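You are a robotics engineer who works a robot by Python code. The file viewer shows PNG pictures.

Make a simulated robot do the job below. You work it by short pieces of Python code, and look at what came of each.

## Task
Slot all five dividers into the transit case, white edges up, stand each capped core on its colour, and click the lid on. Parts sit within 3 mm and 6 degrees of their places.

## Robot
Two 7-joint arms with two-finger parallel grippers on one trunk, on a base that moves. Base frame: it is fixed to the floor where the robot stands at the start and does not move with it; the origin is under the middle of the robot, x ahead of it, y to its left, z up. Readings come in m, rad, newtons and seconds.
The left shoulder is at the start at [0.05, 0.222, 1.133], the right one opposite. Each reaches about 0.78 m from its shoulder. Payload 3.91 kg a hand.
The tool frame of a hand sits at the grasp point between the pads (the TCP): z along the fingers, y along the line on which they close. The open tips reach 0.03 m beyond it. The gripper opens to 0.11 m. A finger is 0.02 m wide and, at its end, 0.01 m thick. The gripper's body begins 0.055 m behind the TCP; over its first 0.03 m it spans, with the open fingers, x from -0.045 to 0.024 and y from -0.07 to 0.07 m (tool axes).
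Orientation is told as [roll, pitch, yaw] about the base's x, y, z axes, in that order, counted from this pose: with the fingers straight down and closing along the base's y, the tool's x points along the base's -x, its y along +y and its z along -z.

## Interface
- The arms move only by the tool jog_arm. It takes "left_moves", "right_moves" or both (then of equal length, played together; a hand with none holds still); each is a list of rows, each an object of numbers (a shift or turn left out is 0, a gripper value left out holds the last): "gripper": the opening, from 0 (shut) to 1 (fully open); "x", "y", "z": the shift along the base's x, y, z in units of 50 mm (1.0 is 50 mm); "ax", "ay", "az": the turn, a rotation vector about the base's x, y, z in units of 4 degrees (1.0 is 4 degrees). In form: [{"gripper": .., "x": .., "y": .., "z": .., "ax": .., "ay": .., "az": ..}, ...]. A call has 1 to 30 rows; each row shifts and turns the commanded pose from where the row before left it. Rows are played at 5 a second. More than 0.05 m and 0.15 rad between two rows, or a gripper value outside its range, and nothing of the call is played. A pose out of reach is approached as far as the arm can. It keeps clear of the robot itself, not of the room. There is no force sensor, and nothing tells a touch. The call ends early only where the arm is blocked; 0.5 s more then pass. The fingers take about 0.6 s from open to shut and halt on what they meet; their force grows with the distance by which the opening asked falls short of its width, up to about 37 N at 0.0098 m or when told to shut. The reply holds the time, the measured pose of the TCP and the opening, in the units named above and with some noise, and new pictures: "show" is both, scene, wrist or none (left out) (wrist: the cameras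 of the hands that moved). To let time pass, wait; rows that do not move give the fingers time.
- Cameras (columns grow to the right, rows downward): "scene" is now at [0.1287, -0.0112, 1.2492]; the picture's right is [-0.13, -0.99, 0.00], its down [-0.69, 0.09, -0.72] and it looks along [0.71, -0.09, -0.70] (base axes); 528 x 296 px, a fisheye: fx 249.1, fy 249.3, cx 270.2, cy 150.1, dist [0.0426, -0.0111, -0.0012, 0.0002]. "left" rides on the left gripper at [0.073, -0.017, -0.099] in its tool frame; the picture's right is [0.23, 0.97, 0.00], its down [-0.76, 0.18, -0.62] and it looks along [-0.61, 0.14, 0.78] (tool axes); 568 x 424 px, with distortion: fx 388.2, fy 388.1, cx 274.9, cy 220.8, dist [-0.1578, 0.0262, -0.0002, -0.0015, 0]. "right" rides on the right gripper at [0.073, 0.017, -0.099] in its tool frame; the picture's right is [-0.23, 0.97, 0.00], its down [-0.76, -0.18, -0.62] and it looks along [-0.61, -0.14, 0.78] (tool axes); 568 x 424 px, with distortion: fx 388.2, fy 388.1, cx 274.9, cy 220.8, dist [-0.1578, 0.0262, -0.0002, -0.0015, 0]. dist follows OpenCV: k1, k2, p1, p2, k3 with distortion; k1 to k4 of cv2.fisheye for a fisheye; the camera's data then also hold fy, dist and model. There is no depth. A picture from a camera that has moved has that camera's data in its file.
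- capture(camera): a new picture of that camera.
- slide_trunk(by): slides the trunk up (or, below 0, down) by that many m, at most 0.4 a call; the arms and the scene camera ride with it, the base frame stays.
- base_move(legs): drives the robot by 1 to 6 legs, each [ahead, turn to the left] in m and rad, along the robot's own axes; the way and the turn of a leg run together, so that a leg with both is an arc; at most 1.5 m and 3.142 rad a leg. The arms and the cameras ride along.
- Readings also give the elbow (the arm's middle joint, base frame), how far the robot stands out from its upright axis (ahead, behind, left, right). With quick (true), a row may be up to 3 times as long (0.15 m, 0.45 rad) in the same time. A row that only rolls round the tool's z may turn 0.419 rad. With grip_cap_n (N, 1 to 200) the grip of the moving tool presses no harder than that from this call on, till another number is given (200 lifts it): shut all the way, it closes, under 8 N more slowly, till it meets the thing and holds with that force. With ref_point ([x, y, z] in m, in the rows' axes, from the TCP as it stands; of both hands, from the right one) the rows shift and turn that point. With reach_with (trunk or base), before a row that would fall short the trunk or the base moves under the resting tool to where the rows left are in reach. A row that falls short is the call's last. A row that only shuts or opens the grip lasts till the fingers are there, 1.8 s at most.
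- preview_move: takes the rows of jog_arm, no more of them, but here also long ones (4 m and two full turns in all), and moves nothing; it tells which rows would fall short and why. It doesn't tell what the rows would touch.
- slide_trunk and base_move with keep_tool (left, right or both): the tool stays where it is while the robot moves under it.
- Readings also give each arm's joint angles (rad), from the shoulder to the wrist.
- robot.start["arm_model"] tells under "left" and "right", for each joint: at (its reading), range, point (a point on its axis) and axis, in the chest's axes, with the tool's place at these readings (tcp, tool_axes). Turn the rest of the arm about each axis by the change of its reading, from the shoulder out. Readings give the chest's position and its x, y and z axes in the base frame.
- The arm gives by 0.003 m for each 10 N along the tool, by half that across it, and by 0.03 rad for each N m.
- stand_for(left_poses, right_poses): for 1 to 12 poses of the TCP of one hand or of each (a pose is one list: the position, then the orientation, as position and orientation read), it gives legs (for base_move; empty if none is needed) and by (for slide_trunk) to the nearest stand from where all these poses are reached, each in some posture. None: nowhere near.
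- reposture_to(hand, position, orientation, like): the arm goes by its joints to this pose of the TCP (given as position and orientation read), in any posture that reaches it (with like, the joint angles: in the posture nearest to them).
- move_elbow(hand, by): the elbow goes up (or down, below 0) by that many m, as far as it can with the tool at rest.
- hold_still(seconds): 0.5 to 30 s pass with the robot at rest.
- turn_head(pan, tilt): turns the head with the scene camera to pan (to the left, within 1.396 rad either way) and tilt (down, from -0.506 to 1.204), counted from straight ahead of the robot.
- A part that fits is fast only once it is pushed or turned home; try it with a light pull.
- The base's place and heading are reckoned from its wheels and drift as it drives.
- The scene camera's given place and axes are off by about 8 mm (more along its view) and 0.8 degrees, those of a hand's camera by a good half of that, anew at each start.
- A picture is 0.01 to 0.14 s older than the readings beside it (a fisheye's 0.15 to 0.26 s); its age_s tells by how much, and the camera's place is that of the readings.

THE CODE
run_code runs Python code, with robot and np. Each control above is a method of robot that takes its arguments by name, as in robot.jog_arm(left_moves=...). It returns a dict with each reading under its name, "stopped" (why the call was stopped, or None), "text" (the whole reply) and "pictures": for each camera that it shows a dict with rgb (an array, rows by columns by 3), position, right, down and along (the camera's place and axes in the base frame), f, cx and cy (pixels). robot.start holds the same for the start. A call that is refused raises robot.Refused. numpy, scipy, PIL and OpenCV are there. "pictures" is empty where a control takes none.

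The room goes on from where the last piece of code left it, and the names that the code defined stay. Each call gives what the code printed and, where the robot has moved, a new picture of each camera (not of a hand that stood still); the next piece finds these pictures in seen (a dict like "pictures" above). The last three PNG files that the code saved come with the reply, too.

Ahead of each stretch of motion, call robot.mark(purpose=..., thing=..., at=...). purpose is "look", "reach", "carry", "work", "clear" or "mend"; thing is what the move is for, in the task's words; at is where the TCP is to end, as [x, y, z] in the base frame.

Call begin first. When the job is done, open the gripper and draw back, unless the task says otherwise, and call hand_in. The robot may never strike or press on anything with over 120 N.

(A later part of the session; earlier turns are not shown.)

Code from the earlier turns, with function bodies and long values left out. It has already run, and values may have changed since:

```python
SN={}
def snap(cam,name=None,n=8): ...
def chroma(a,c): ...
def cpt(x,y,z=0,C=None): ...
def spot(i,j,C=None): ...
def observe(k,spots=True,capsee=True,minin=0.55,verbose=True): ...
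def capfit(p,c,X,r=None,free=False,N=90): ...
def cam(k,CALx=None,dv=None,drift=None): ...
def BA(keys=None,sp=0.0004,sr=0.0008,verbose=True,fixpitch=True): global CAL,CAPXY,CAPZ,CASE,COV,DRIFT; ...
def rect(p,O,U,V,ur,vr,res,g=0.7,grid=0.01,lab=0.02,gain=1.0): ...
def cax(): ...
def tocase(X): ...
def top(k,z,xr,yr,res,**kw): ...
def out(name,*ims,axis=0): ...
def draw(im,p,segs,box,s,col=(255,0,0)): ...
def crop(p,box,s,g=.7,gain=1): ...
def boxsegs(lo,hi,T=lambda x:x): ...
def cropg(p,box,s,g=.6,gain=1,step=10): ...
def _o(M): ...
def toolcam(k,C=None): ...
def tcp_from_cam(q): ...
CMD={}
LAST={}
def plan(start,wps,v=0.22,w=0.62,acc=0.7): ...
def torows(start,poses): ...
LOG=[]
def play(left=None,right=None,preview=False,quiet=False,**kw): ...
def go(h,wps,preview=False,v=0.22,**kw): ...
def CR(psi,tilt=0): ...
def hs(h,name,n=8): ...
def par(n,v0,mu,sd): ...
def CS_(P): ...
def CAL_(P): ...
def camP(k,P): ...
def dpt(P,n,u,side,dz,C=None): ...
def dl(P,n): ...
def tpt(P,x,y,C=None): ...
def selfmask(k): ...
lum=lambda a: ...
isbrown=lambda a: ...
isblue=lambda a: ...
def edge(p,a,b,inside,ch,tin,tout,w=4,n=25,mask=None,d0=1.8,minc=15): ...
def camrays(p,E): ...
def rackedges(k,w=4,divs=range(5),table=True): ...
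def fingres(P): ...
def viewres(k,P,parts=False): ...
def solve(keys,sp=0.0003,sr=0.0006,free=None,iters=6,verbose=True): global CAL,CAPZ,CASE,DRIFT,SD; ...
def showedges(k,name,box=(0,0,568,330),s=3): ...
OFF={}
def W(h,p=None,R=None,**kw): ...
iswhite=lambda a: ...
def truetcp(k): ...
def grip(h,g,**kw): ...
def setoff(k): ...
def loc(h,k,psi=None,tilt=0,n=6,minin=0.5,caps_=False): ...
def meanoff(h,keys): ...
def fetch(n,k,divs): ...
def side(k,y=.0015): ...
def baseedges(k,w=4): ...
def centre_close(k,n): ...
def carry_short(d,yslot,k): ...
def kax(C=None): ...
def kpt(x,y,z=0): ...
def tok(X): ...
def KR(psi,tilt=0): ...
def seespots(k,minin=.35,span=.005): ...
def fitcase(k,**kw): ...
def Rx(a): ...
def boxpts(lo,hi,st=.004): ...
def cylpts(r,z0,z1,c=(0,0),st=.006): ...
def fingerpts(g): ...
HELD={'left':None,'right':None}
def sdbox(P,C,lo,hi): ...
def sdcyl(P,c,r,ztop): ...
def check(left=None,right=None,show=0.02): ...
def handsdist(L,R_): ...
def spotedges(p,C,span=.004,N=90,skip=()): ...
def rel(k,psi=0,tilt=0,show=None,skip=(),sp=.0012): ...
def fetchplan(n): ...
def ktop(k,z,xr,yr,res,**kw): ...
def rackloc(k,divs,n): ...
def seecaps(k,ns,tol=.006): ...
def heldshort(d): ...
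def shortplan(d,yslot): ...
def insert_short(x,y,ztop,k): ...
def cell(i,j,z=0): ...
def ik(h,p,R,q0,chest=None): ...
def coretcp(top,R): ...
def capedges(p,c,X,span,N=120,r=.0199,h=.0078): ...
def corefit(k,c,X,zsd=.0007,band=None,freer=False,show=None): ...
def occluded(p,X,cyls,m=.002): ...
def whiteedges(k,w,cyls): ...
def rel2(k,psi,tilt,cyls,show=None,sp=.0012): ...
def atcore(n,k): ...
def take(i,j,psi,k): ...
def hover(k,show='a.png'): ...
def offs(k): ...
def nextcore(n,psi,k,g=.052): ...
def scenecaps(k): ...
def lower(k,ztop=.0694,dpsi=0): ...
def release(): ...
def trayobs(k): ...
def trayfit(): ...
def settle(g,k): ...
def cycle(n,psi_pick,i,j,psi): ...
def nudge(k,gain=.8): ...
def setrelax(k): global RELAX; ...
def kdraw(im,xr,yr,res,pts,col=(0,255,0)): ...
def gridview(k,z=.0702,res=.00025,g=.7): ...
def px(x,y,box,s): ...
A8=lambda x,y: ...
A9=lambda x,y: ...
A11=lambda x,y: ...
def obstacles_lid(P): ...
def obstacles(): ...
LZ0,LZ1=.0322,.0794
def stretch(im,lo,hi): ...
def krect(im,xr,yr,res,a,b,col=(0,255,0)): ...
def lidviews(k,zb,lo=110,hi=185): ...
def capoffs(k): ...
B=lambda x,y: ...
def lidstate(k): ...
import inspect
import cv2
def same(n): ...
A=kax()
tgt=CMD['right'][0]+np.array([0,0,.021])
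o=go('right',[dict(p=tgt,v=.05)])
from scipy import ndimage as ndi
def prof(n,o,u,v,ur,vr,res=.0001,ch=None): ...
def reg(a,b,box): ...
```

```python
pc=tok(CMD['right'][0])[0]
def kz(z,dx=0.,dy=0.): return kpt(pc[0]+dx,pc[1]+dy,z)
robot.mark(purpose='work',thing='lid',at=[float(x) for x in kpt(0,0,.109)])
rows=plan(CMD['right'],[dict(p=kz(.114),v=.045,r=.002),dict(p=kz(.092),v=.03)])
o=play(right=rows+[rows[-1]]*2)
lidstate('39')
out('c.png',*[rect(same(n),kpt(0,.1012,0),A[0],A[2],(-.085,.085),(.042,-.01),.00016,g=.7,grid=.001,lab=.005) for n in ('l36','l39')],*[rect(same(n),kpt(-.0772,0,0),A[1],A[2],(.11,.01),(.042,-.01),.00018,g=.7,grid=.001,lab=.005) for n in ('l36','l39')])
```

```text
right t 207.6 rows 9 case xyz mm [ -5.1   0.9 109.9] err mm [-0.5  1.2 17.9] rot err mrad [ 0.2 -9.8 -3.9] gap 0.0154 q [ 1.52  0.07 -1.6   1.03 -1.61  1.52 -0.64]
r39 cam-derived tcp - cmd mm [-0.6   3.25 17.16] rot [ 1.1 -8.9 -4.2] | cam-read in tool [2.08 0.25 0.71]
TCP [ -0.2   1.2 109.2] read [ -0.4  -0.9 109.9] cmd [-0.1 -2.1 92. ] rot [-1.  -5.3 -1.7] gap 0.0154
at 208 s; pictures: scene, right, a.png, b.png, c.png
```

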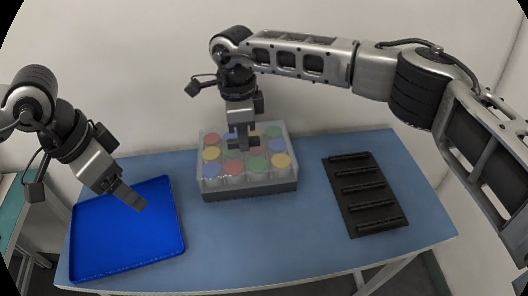

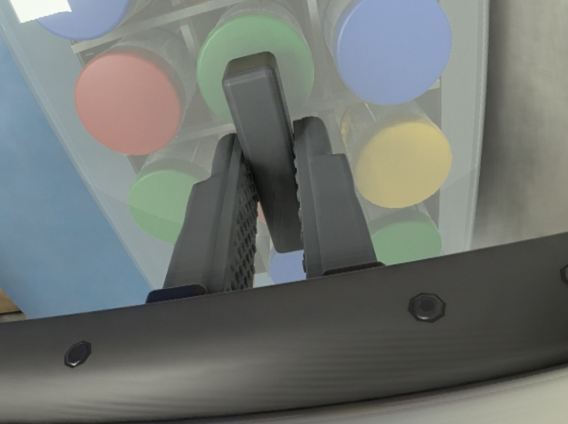

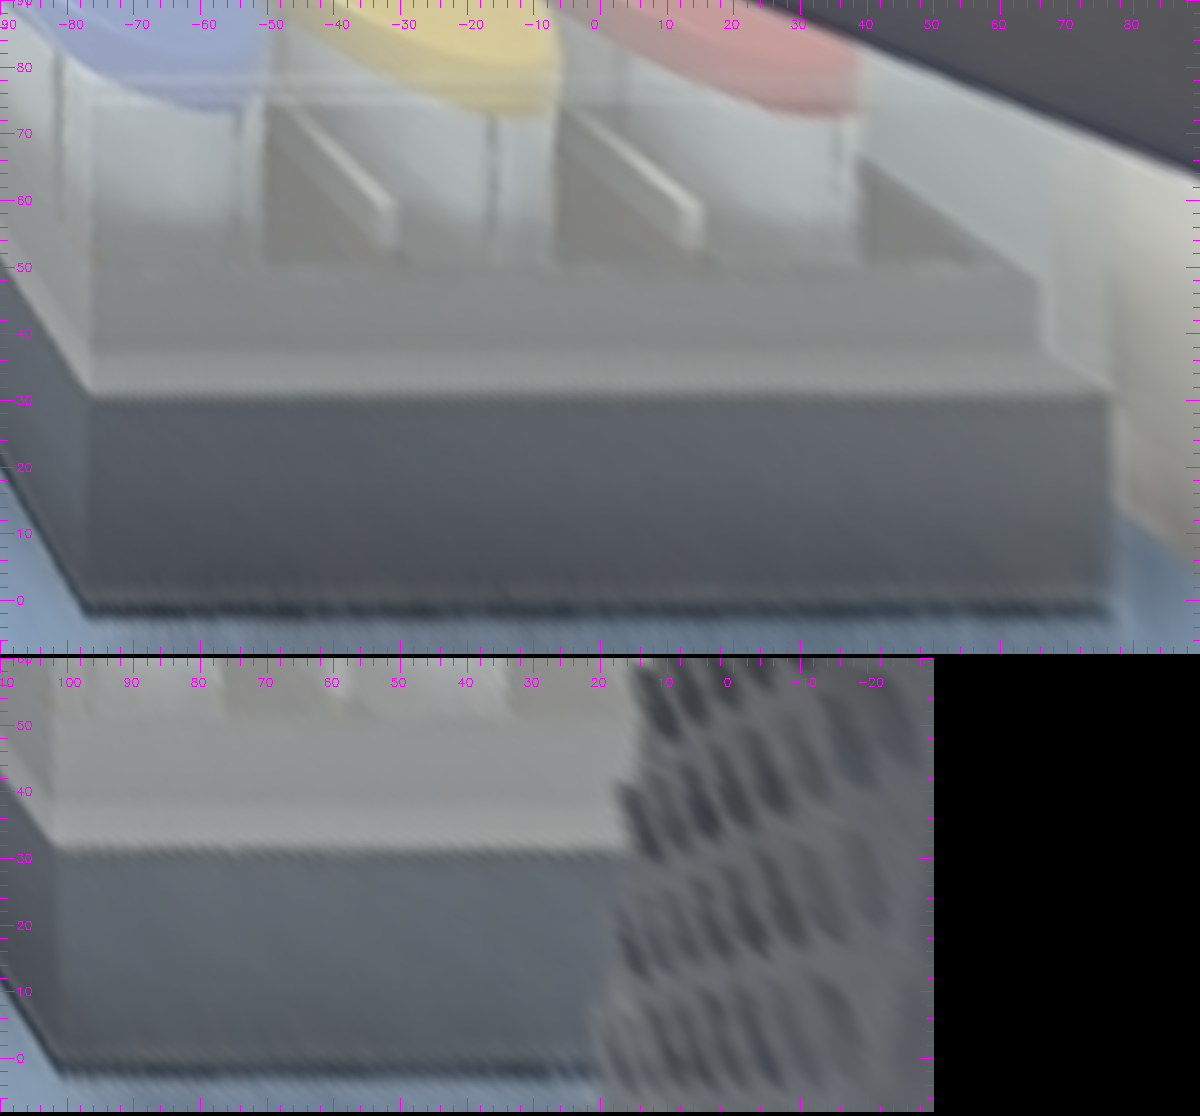

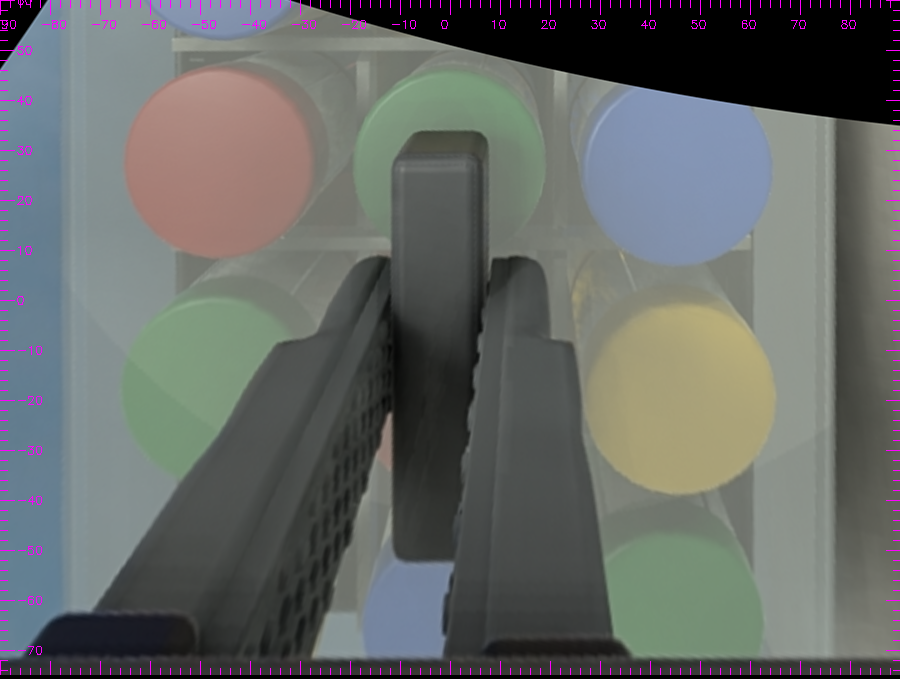

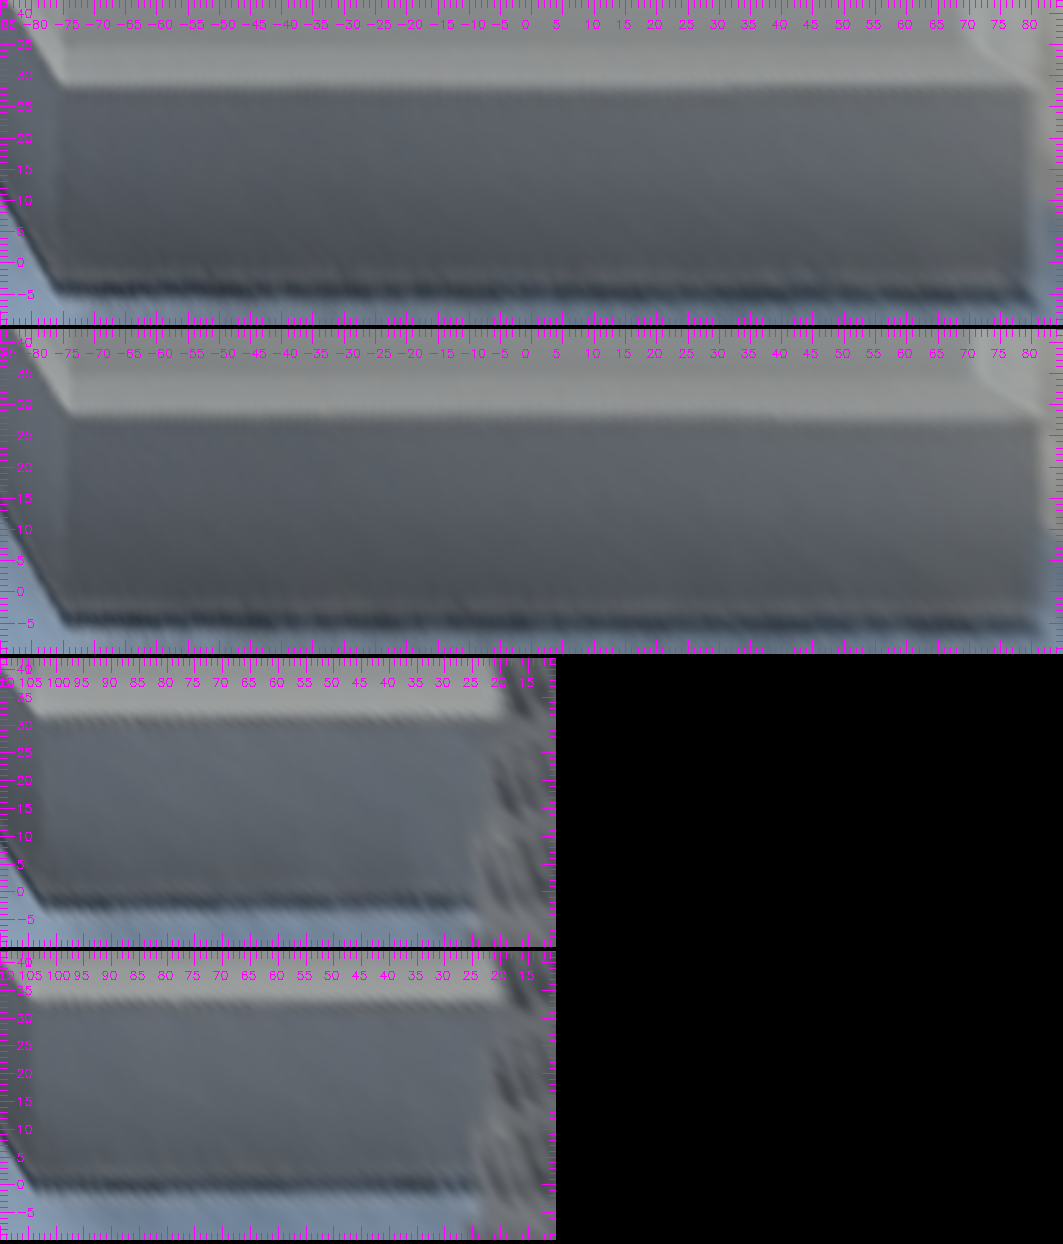

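```python
def capsrel(n):
    # height and side shift of the lid over the case, from the caps seen through it
    im=np.asarray(rect(toolcam(n),[0,0,LZ0],[0,1,0],[1,0,0],(-.09,.09),(.06,-.075),0.0002,g=1.0,grid=0)).astype(np.float32)
    r,g,b=im[...,0],im[...,1],im[...,2]
    res=[]
    for m,box in (((r-g)>22,(60,300,100,380)),((b-r)>22,(60,300,560,800))):
        mm=np.zeros_like(m); mm[box[0]:box[1],box[2]:box[3]]=m[box[0]:box[1],box[2]:box[3]]
        mm=ndi.binary_opening(mm,iterations=3); lab,k=ndi.label(mm); mm=lab==1+np.argmax(ndi.sum(mm,lab,range(1,k+1)))
        c=max(cv2.findContours(mm.astype(np.uint8),cv2.RETR_EXTERNAL,cv2.CHAIN_APPROX_NONE)[0],key=len)[:,0].astype(float)
        c=c[c[:,1]>125]
        s=np.linalg.lstsq(np.c_[2*c,np.ones(len(c))],(c**2).sum(1),rcond=None)[0]
        res.append((s[0],s[1],np.sqrt(s[2]+s[0]**2+s[1]**2)))
    res=np.array(res); sc=(res[1,0]-res[0,0])*.2/96
    return dict(D=round(131.2/sc,2),y=round(17+((res[:,0].mean()*.2-90)-17)/sc,2),x=round(73+((60-res[:,1].mean()*.2)-73)/sc,2))
for n in ('r35b','r36','r37','r38','r39'): print(n,capsrel(n))
robot.mark(purpose='work',thing='lid',at=[float(x) for x in kpt(0,0,.110)])
o=go('right',[dict(p=kz(.105),v=.03,r=.001),dict(p=kz(.1103),v=.012)])
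lidstate('40'); print(capsrel('r40'))
out('c.png',*[rect(same(n),kpt(0,.1012,0),A[0],A[2],(-.085,.085),(.042,-.01),.00016,g=.7,grid=.001,lab=.005) for n in ('l39','l40')],*[rect(same(n),kpt(-.0772,0,0),A[1],A[2],(.11,.01),(.042,-.01),.00018,g=.7,grid=.001,lab=.005) for n in ('l39','l40')])
```

```text
r35b {'D': np.float64(138.45), 'y': np.float64(-0.91), 'x': np.float64(24.58)}
r36 {'D': np.float64(137.18), 'y': np.float64(-1.21), 'x': np.float64(24.61)}
r37 {'D': np.float64(141.99), 'y': np.float64(-0.52), 'x': np.float64(24.31)}
r38 {'D': np.float64(164.61), 'y': np.float64(-0.73), 'x': np.float64(23.18)}
r39 {'D': np.float64(137.09), 'y': np.float64(-1.3), 'x': np.float64(24.69)}
right t 208.9 rows 5 case xyz mm [ -5.1   0.9 110. ] err mm [-0.5  1.2 -0.3] rot err mrad [ 0.2 -9.8 -3.9] gap 0.0154 q [ 1.52  0.08 -1.6   1.05 -1.6   1.52 -0.63]
r40 cam-derived tcp - cmd mm [-0.67  3.33 -1.12] rot [ 0.9 -8.2 -4.2] | cam-read in tool [2.17 0.2  0.8 ]
TCP [ -0.2   1.3 109.2] read [ -0.4  -0.9 110. ] cmd [ -0.1  -2.1 110.3] rot [-1.1 -4.6 -1.7] gap 0.0154
{'D': np.float64(137.12), 'y': np.float64(-1.28), 'x': np.float64(24.68)}
at 209 s; pictures: scene, a.png, b.png, c.png
```

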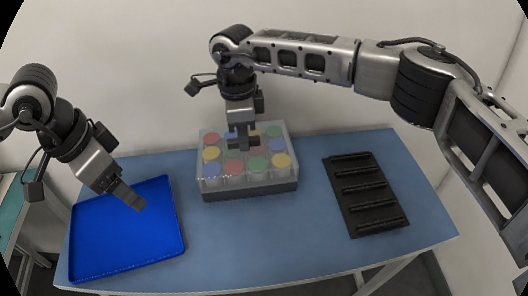

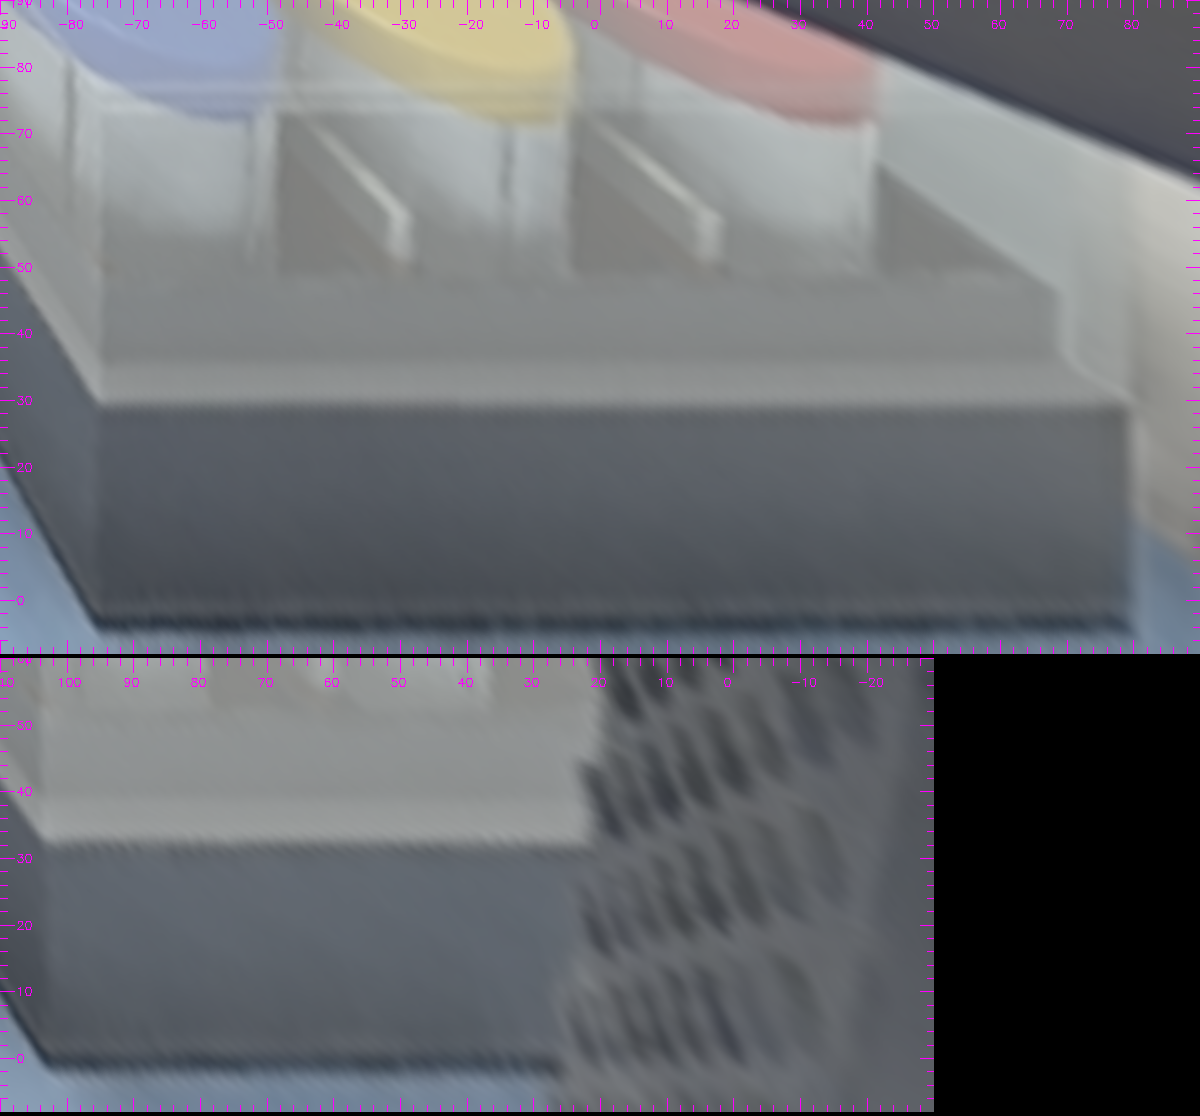

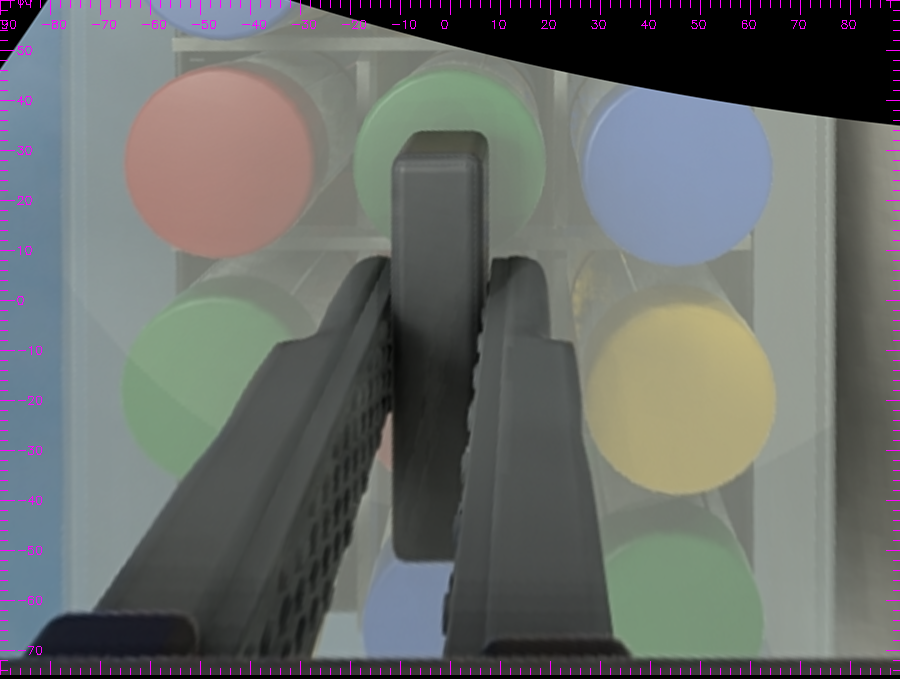

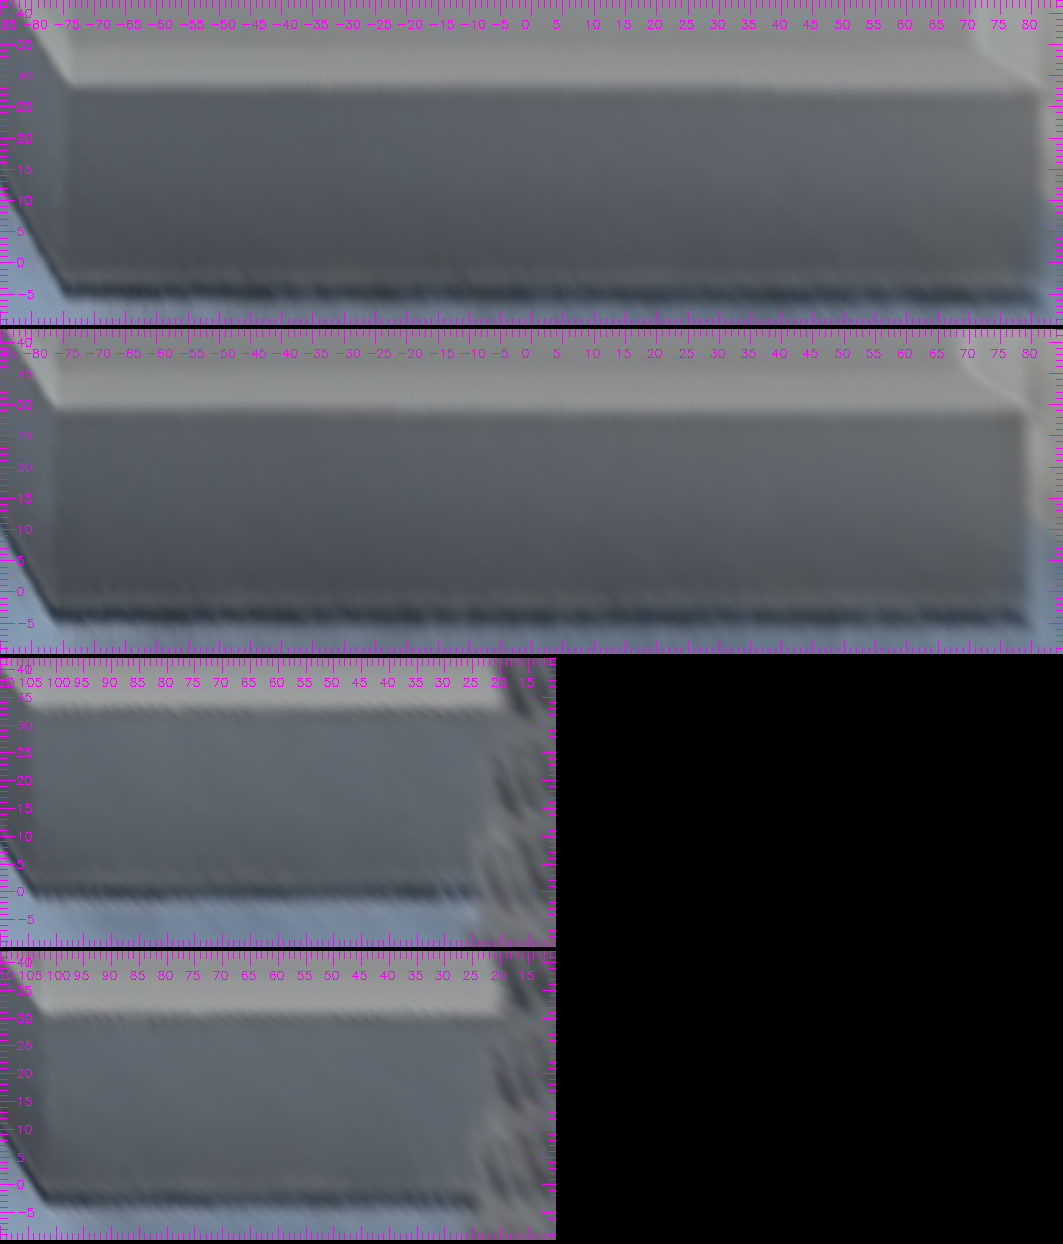

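```python
o=robot.hold_still(seconds=0.8); LAST.update(o)
hs('right','r41',8); print(capsrel('r41'), np.round(tok(LAST['right_position'])[0]*1e3,1))
def reg2(a,b,box,ch=None):
    x0,y0,x1,y1=box; s=np.s_[y0:y1,x0:x1]
    Ms=[];ds=[]
    for c in range(3):
        A_=cv2.GaussianBlur(SN[a]['img'][...,c].astype(np.float32),(0,0),1.5);B_=cv2.GaussianBlur(SN[b]['img'][...,c].astype(np.float32),(0,0),1.5)
        gy,gx=np.gradient((A_+B_)/2); n=gx[s].size; E=np.zeros((n,6)); E[:,c]=1; E[:,3+c]=A_[s].ravel()
        Ms.append(np.c_[gx[s].ravel(),gy[s].ravel(),E]); ds.append((B_-A_)[s].ravel())
    return np.round(-np.linalg.lstsq(np.vstack(Ms),np.concatenate(ds),rcond=None)[0][:2],2)
for n in ('r36','r39','r40','r41'):
    print(n,'handle',reg2('r39',n,(215,45,285,95)),'red',reg2('r39',n,(65,45,190,162)),'blue',reg2('r39',n,(325,5,460,110)),'yellow',reg2('r39',n,(352,110,460,215)),'green',reg2('r39',n,(380,215,450,250)))
```

```text
r41 cam-derived tcp - cmd mm [-0.59  3.32 -1.12] rot [ 0.9 -8.  -4.2] | cam-read in tool [2.17 0.17 0.79]
{'D': np.float64(137.12), 'y': np.float64(-1.28), 'x': np.float64(24.68)} [ -0.3  -0.9 110. ]
r36 handle [-0.02 -0.01] red [0.47 0.12] blue [ 0.29 -0.06] yellow [0.27 0.01] green [ 0.56 -0.02]
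r39 handle [-0. -0.] red [-0. -0.] blue [-0. -0.] yellow [-0. -0.] green [-0. -0.]
r40 handle [-0.01  0.03] red [ 0.05 -0.05] blue [0.09 0.01] yellow [0.05 0.01] green [0.08 0.02]
r41 handle [-0.04  0.04] red [ 0.07 -0.07] blue [0.11 0.02] yellow [0.05 0.03] green [0.1  0.03]
at 210 s; pictures: scene
```

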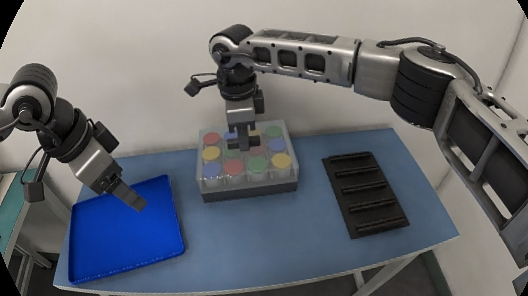

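```python
def capsrel2(n):
    im=np.asarray(rect(toolcam(n),[0,0,LZ0],[0,1,0],[1,0,0],(-.09,.09),(.06,-.075),0.0002,g=1.0,grid=0))
    return im
for n in ('r34','r35','r35b','r37','r38','r40'):
    try: print(n,capsrel(n), np.round(tok(truetcp(n)[0])[0]*1e3,1))
    except Exception as e: print(n,e)
for o_ in LOG[-10:]:
    print(o_['time_s'],np.round(tok(o_['right_position'])[0]*1e3,1),o_['chest position'],o_['chest axes'][0],o_['right_joint angles'])
print(OFF['right'][0], kax()@OFF['right'][0])
import linecache
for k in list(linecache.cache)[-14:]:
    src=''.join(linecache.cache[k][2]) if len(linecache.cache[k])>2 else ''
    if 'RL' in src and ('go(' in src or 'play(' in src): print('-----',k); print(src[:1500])
```

```text
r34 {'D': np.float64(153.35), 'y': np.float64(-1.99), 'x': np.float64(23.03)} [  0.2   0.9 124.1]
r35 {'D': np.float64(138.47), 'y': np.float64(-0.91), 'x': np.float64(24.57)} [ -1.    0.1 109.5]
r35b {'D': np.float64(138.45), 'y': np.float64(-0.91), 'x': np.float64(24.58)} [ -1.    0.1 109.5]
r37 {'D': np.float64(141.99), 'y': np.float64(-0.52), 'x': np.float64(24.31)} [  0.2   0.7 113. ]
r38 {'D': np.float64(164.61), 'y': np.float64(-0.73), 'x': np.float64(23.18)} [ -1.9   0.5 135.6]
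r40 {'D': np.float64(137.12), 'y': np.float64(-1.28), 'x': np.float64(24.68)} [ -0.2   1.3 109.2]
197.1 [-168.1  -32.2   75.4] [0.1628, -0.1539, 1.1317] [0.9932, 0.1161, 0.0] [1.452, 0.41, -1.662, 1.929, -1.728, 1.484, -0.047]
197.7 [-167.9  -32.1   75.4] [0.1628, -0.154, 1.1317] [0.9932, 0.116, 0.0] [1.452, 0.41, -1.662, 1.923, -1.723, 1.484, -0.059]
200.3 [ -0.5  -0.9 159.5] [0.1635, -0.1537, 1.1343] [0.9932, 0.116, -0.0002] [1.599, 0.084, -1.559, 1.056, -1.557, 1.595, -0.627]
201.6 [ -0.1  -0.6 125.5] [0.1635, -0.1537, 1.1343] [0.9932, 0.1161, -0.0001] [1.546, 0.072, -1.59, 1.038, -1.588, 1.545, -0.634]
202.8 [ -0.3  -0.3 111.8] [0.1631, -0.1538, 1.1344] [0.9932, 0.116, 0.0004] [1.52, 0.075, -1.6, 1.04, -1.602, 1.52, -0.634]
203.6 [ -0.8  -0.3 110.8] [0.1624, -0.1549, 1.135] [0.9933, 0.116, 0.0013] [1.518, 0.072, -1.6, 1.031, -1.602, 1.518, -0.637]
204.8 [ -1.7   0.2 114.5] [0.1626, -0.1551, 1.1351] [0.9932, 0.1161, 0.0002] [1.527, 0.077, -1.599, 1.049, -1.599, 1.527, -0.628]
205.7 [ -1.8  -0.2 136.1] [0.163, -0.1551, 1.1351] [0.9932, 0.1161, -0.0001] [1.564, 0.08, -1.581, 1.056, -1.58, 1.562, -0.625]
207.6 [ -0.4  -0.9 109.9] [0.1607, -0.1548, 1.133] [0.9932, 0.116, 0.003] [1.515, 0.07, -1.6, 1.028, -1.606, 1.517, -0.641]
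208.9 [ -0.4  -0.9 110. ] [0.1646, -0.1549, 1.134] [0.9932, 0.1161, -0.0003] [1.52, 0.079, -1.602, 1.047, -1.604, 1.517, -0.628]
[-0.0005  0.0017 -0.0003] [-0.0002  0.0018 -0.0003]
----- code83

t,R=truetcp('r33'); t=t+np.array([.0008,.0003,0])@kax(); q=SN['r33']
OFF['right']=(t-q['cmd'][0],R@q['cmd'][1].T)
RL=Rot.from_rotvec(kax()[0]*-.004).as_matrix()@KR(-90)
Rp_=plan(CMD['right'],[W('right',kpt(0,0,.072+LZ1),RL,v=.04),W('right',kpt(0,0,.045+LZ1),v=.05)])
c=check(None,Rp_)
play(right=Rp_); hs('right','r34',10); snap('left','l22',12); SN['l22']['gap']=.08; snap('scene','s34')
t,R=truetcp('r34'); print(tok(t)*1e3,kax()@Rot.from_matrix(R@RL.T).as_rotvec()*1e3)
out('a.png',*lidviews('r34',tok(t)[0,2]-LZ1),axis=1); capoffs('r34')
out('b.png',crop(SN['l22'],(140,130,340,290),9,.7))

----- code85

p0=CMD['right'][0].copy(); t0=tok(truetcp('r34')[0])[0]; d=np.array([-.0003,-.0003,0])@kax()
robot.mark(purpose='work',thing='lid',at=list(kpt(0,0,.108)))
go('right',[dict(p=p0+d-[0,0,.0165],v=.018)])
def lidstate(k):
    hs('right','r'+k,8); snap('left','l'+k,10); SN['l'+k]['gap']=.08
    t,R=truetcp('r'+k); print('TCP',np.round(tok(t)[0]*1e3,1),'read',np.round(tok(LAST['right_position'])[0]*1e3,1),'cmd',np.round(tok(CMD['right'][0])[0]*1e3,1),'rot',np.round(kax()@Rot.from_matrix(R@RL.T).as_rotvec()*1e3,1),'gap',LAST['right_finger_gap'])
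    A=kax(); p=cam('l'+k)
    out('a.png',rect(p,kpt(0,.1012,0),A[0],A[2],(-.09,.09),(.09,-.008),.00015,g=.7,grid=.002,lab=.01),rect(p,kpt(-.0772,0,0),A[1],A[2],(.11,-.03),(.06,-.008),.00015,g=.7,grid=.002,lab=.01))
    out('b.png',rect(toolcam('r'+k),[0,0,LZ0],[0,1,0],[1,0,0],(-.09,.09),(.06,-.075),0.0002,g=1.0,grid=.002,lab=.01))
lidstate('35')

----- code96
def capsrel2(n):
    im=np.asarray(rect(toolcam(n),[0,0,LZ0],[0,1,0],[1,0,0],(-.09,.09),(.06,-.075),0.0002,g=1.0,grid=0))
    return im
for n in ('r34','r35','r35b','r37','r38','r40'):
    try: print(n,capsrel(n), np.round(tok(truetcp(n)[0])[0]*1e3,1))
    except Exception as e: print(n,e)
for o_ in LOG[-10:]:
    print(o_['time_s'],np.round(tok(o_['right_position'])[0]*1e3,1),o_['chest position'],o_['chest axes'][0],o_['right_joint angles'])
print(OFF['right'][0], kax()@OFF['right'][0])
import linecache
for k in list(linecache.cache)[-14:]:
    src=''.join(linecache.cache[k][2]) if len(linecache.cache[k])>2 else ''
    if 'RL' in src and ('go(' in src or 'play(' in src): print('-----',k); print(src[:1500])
at 210 s; pictures: none, as the robot has not moved
```

```python
robot.mark(purpose='work',thing='lid',at=[float(x) for x in kpt(0,0,.110)])
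o=play(right=[(kz(.1110),CMD['right'][1],0.0)])
hs('right','r42',8); print(capsrel('r42'), np.round(tok(LAST['right_position'])[0]*1e3,1),LAST['chest axes'][0],LAST['right_joint angles'])
n='r42'; print(n,'handle',reg2('r39',n,(215,45,285,95)),'red',reg2('r39',n,(65,45,190,162)),'blue',reg2('r39',n,(325,5,460,110)),'yellow',reg2('r39',n,(352,110,460,215)),'green',reg2('r39',n,(380,215,450,250)))
```

```text
right t 210.0 rows 1 case xyz mm [ -5.    0.9 110. ] err mm [-0.4  1.2 -1. ] rot err mrad [-0.1 -7.8 -3.9] gap 0.0154 q [ 1.52  0.08 -1.6   1.05 -1.6   1.52 -0.63]
r42 cam-derived tcp - cmd mm [-0.6   3.32 -1.81] rot [ 0.8 -7.8 -4.2] | cam-read in tool [2.17 0.16 0.78]
{'D': np.float64(137.11), 'y': np.float64(-1.27), 'x': np.float64(24.68)} [ -0.3  -0.9 110. ] [0.9932, 0.116, -0.0004] [1.52, 0.079, -1.602, 1.047, -1.604, 1.517, -0.628]
r42 handle [-0.    0.06] red [ 0.09 -0.06] blue [0.12 0.03] yellow [0.05 0.02] green [0.11 0.02]
at 210 s; pictures: scene
```

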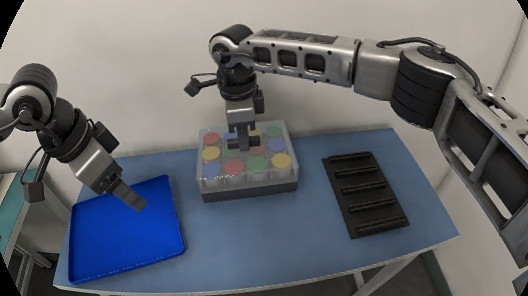

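```python
HELD['right']=None
R_=CMD['right'][1]
p_n=kz(.1087)
end=cpt(-.17,-.20,.22)
rows=[(p_n,R_,0.0),(p_n,R_,.030/.11),(p_n,R_,.042/.11)]
Rp_=rows+plan([p_n,R_,.042/.11],[dict(p=kz(.185),g=.05,v=.15,r=.03),dict(p=end,g=.08,v=.22)])
c=check(None,Rp_)
play(right=Rp_,preview=True)
```

```text
rows 13 {'right-fing-cores': (7.0, 1.0), 'hands': (144.5, 3.5)}
13 rows every row is in reach
at 210 s; pictures: scene
```

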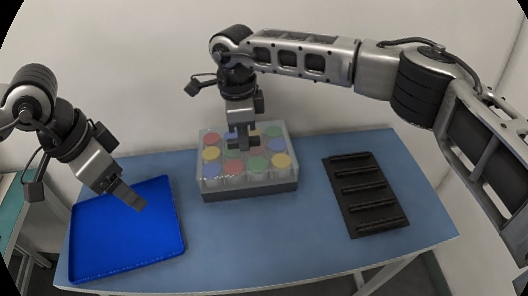

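```python
robot.mark(purpose='clear',thing='lid',at=[float(x) for x in end])
o=play(right=[(p_n,R_,0.0),(p_n,R_,.040/.11)])
if o['right_finger_gap']>.032:
    o=play(right=plan(CMD['right'],[dict(p=kz(.185),g=.05,v=.15,r=.03),dict(p=end,g=.08,v=.22)]))
snap('left','l43',10); SN['l43']['gap']=.08; snap('scene','s43',12)
out('a.png',*[rect(same(n),kpt(0,.1012,0),A[0],A[2],(-.085,.085),(.042,-.01),.00016,g=.7,grid=.001,lab=.005) for n in ('l40','l43')],*[rect(same(n),kpt(-.0772,0,0),A[1],A[2],(.11,.01),(.042,-.01),.00018,g=.7,grid=.001,lab=.005) for n in ('l40','l43')])
out('b.png',crop(SN['s43'],(180,105,320,215),8,.8))
scenecaps('s43')
```

```text
right t 210.9 rows 2 case xyz mm [ -6.    1.  110.2] err mm [-1.4  1.2  1.5] rot err mrad [ 1.7  0.6 -4. ] gap 0.0406 q [ 1.52  0.08 -1.6   1.04 -1.6   1.52 -0.64]
right t 213.9 rows 10 case xyz mm [-169.  -197.5  219.9] err mm [ 0.7  2.6 -0.1] rot err mrad [-2.6 -4.1 -3.9] gap 0.0805 q [ 1.69  0.96 -1.42  2.1  -1.4   1.75 -0.44]
scene {(2, 3): None, (2, 2): ([0.7, 0.0], 23), (2, 1): ([-0.5, 0.5], 1), (2, 0): ([0.5, 1.2], 3), (1, 3): None, (1, 2): None, (1, 1): None, (1, 0): ([-0.6, 0.9], 29), (0, 3): ([0.7, 0.1], 44), (0, 2): None, (0, 1): ([-0.4, 2.5], 6), (0, 0): ([-0.4, 0.4], 12)}
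at 214 s; pictures: scene, right, a.png, b.png
```

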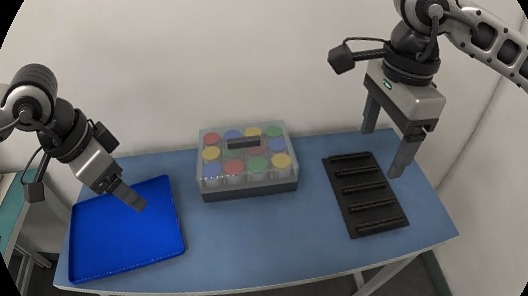

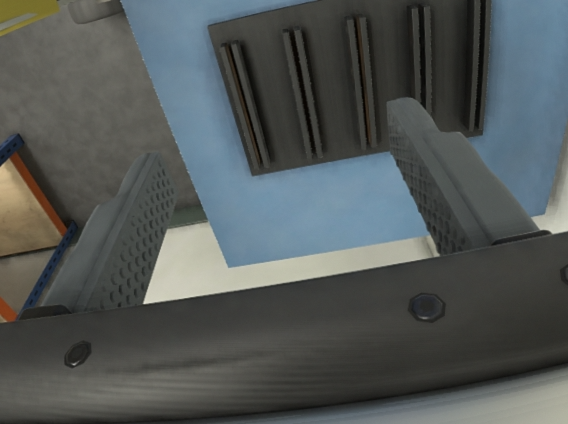

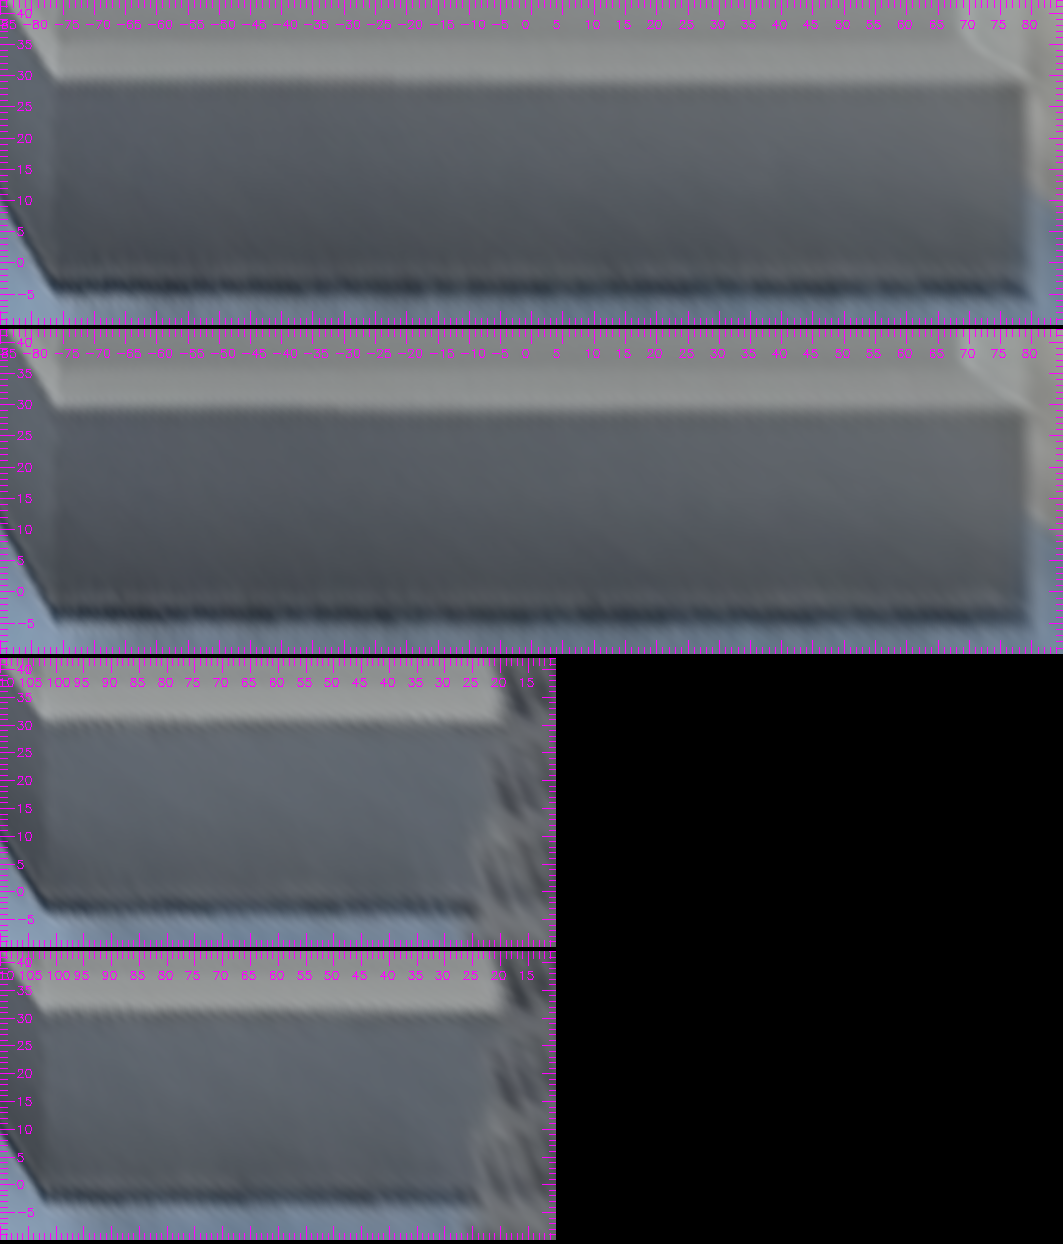

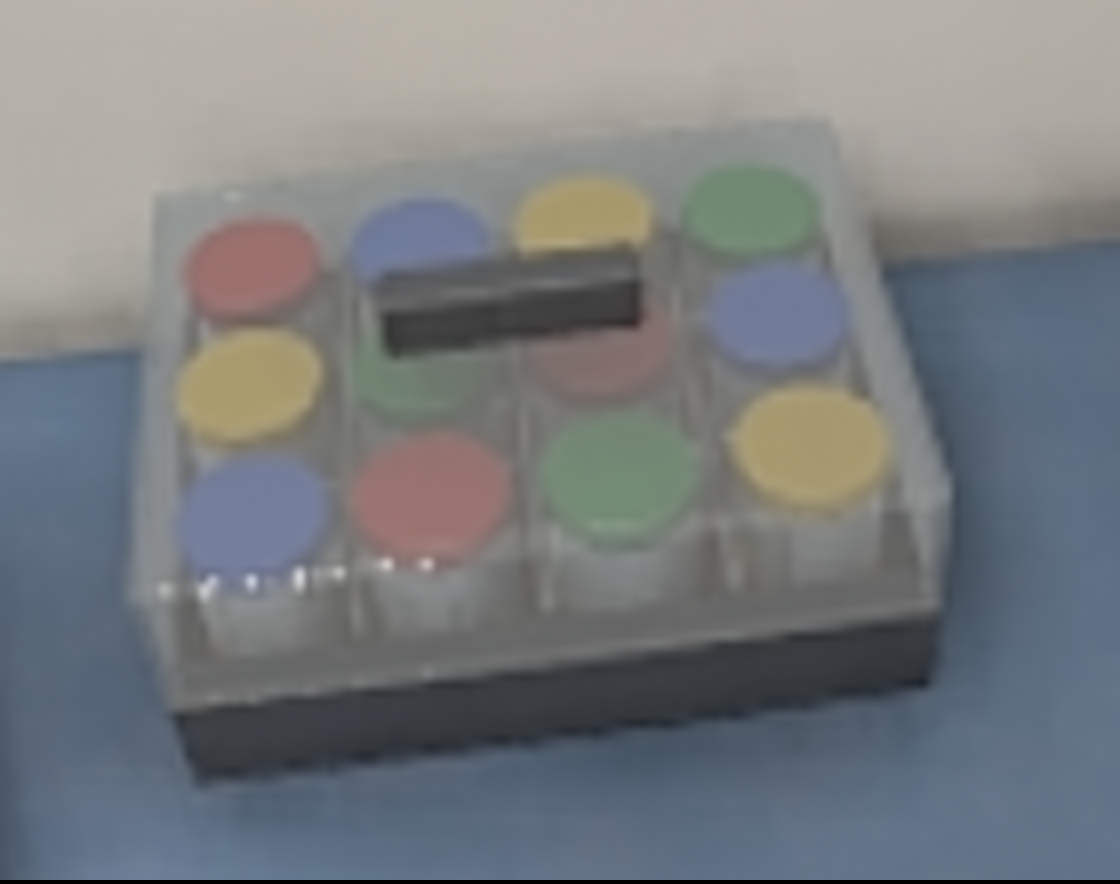

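Request:
hand_in()

```text
Handed in.
```

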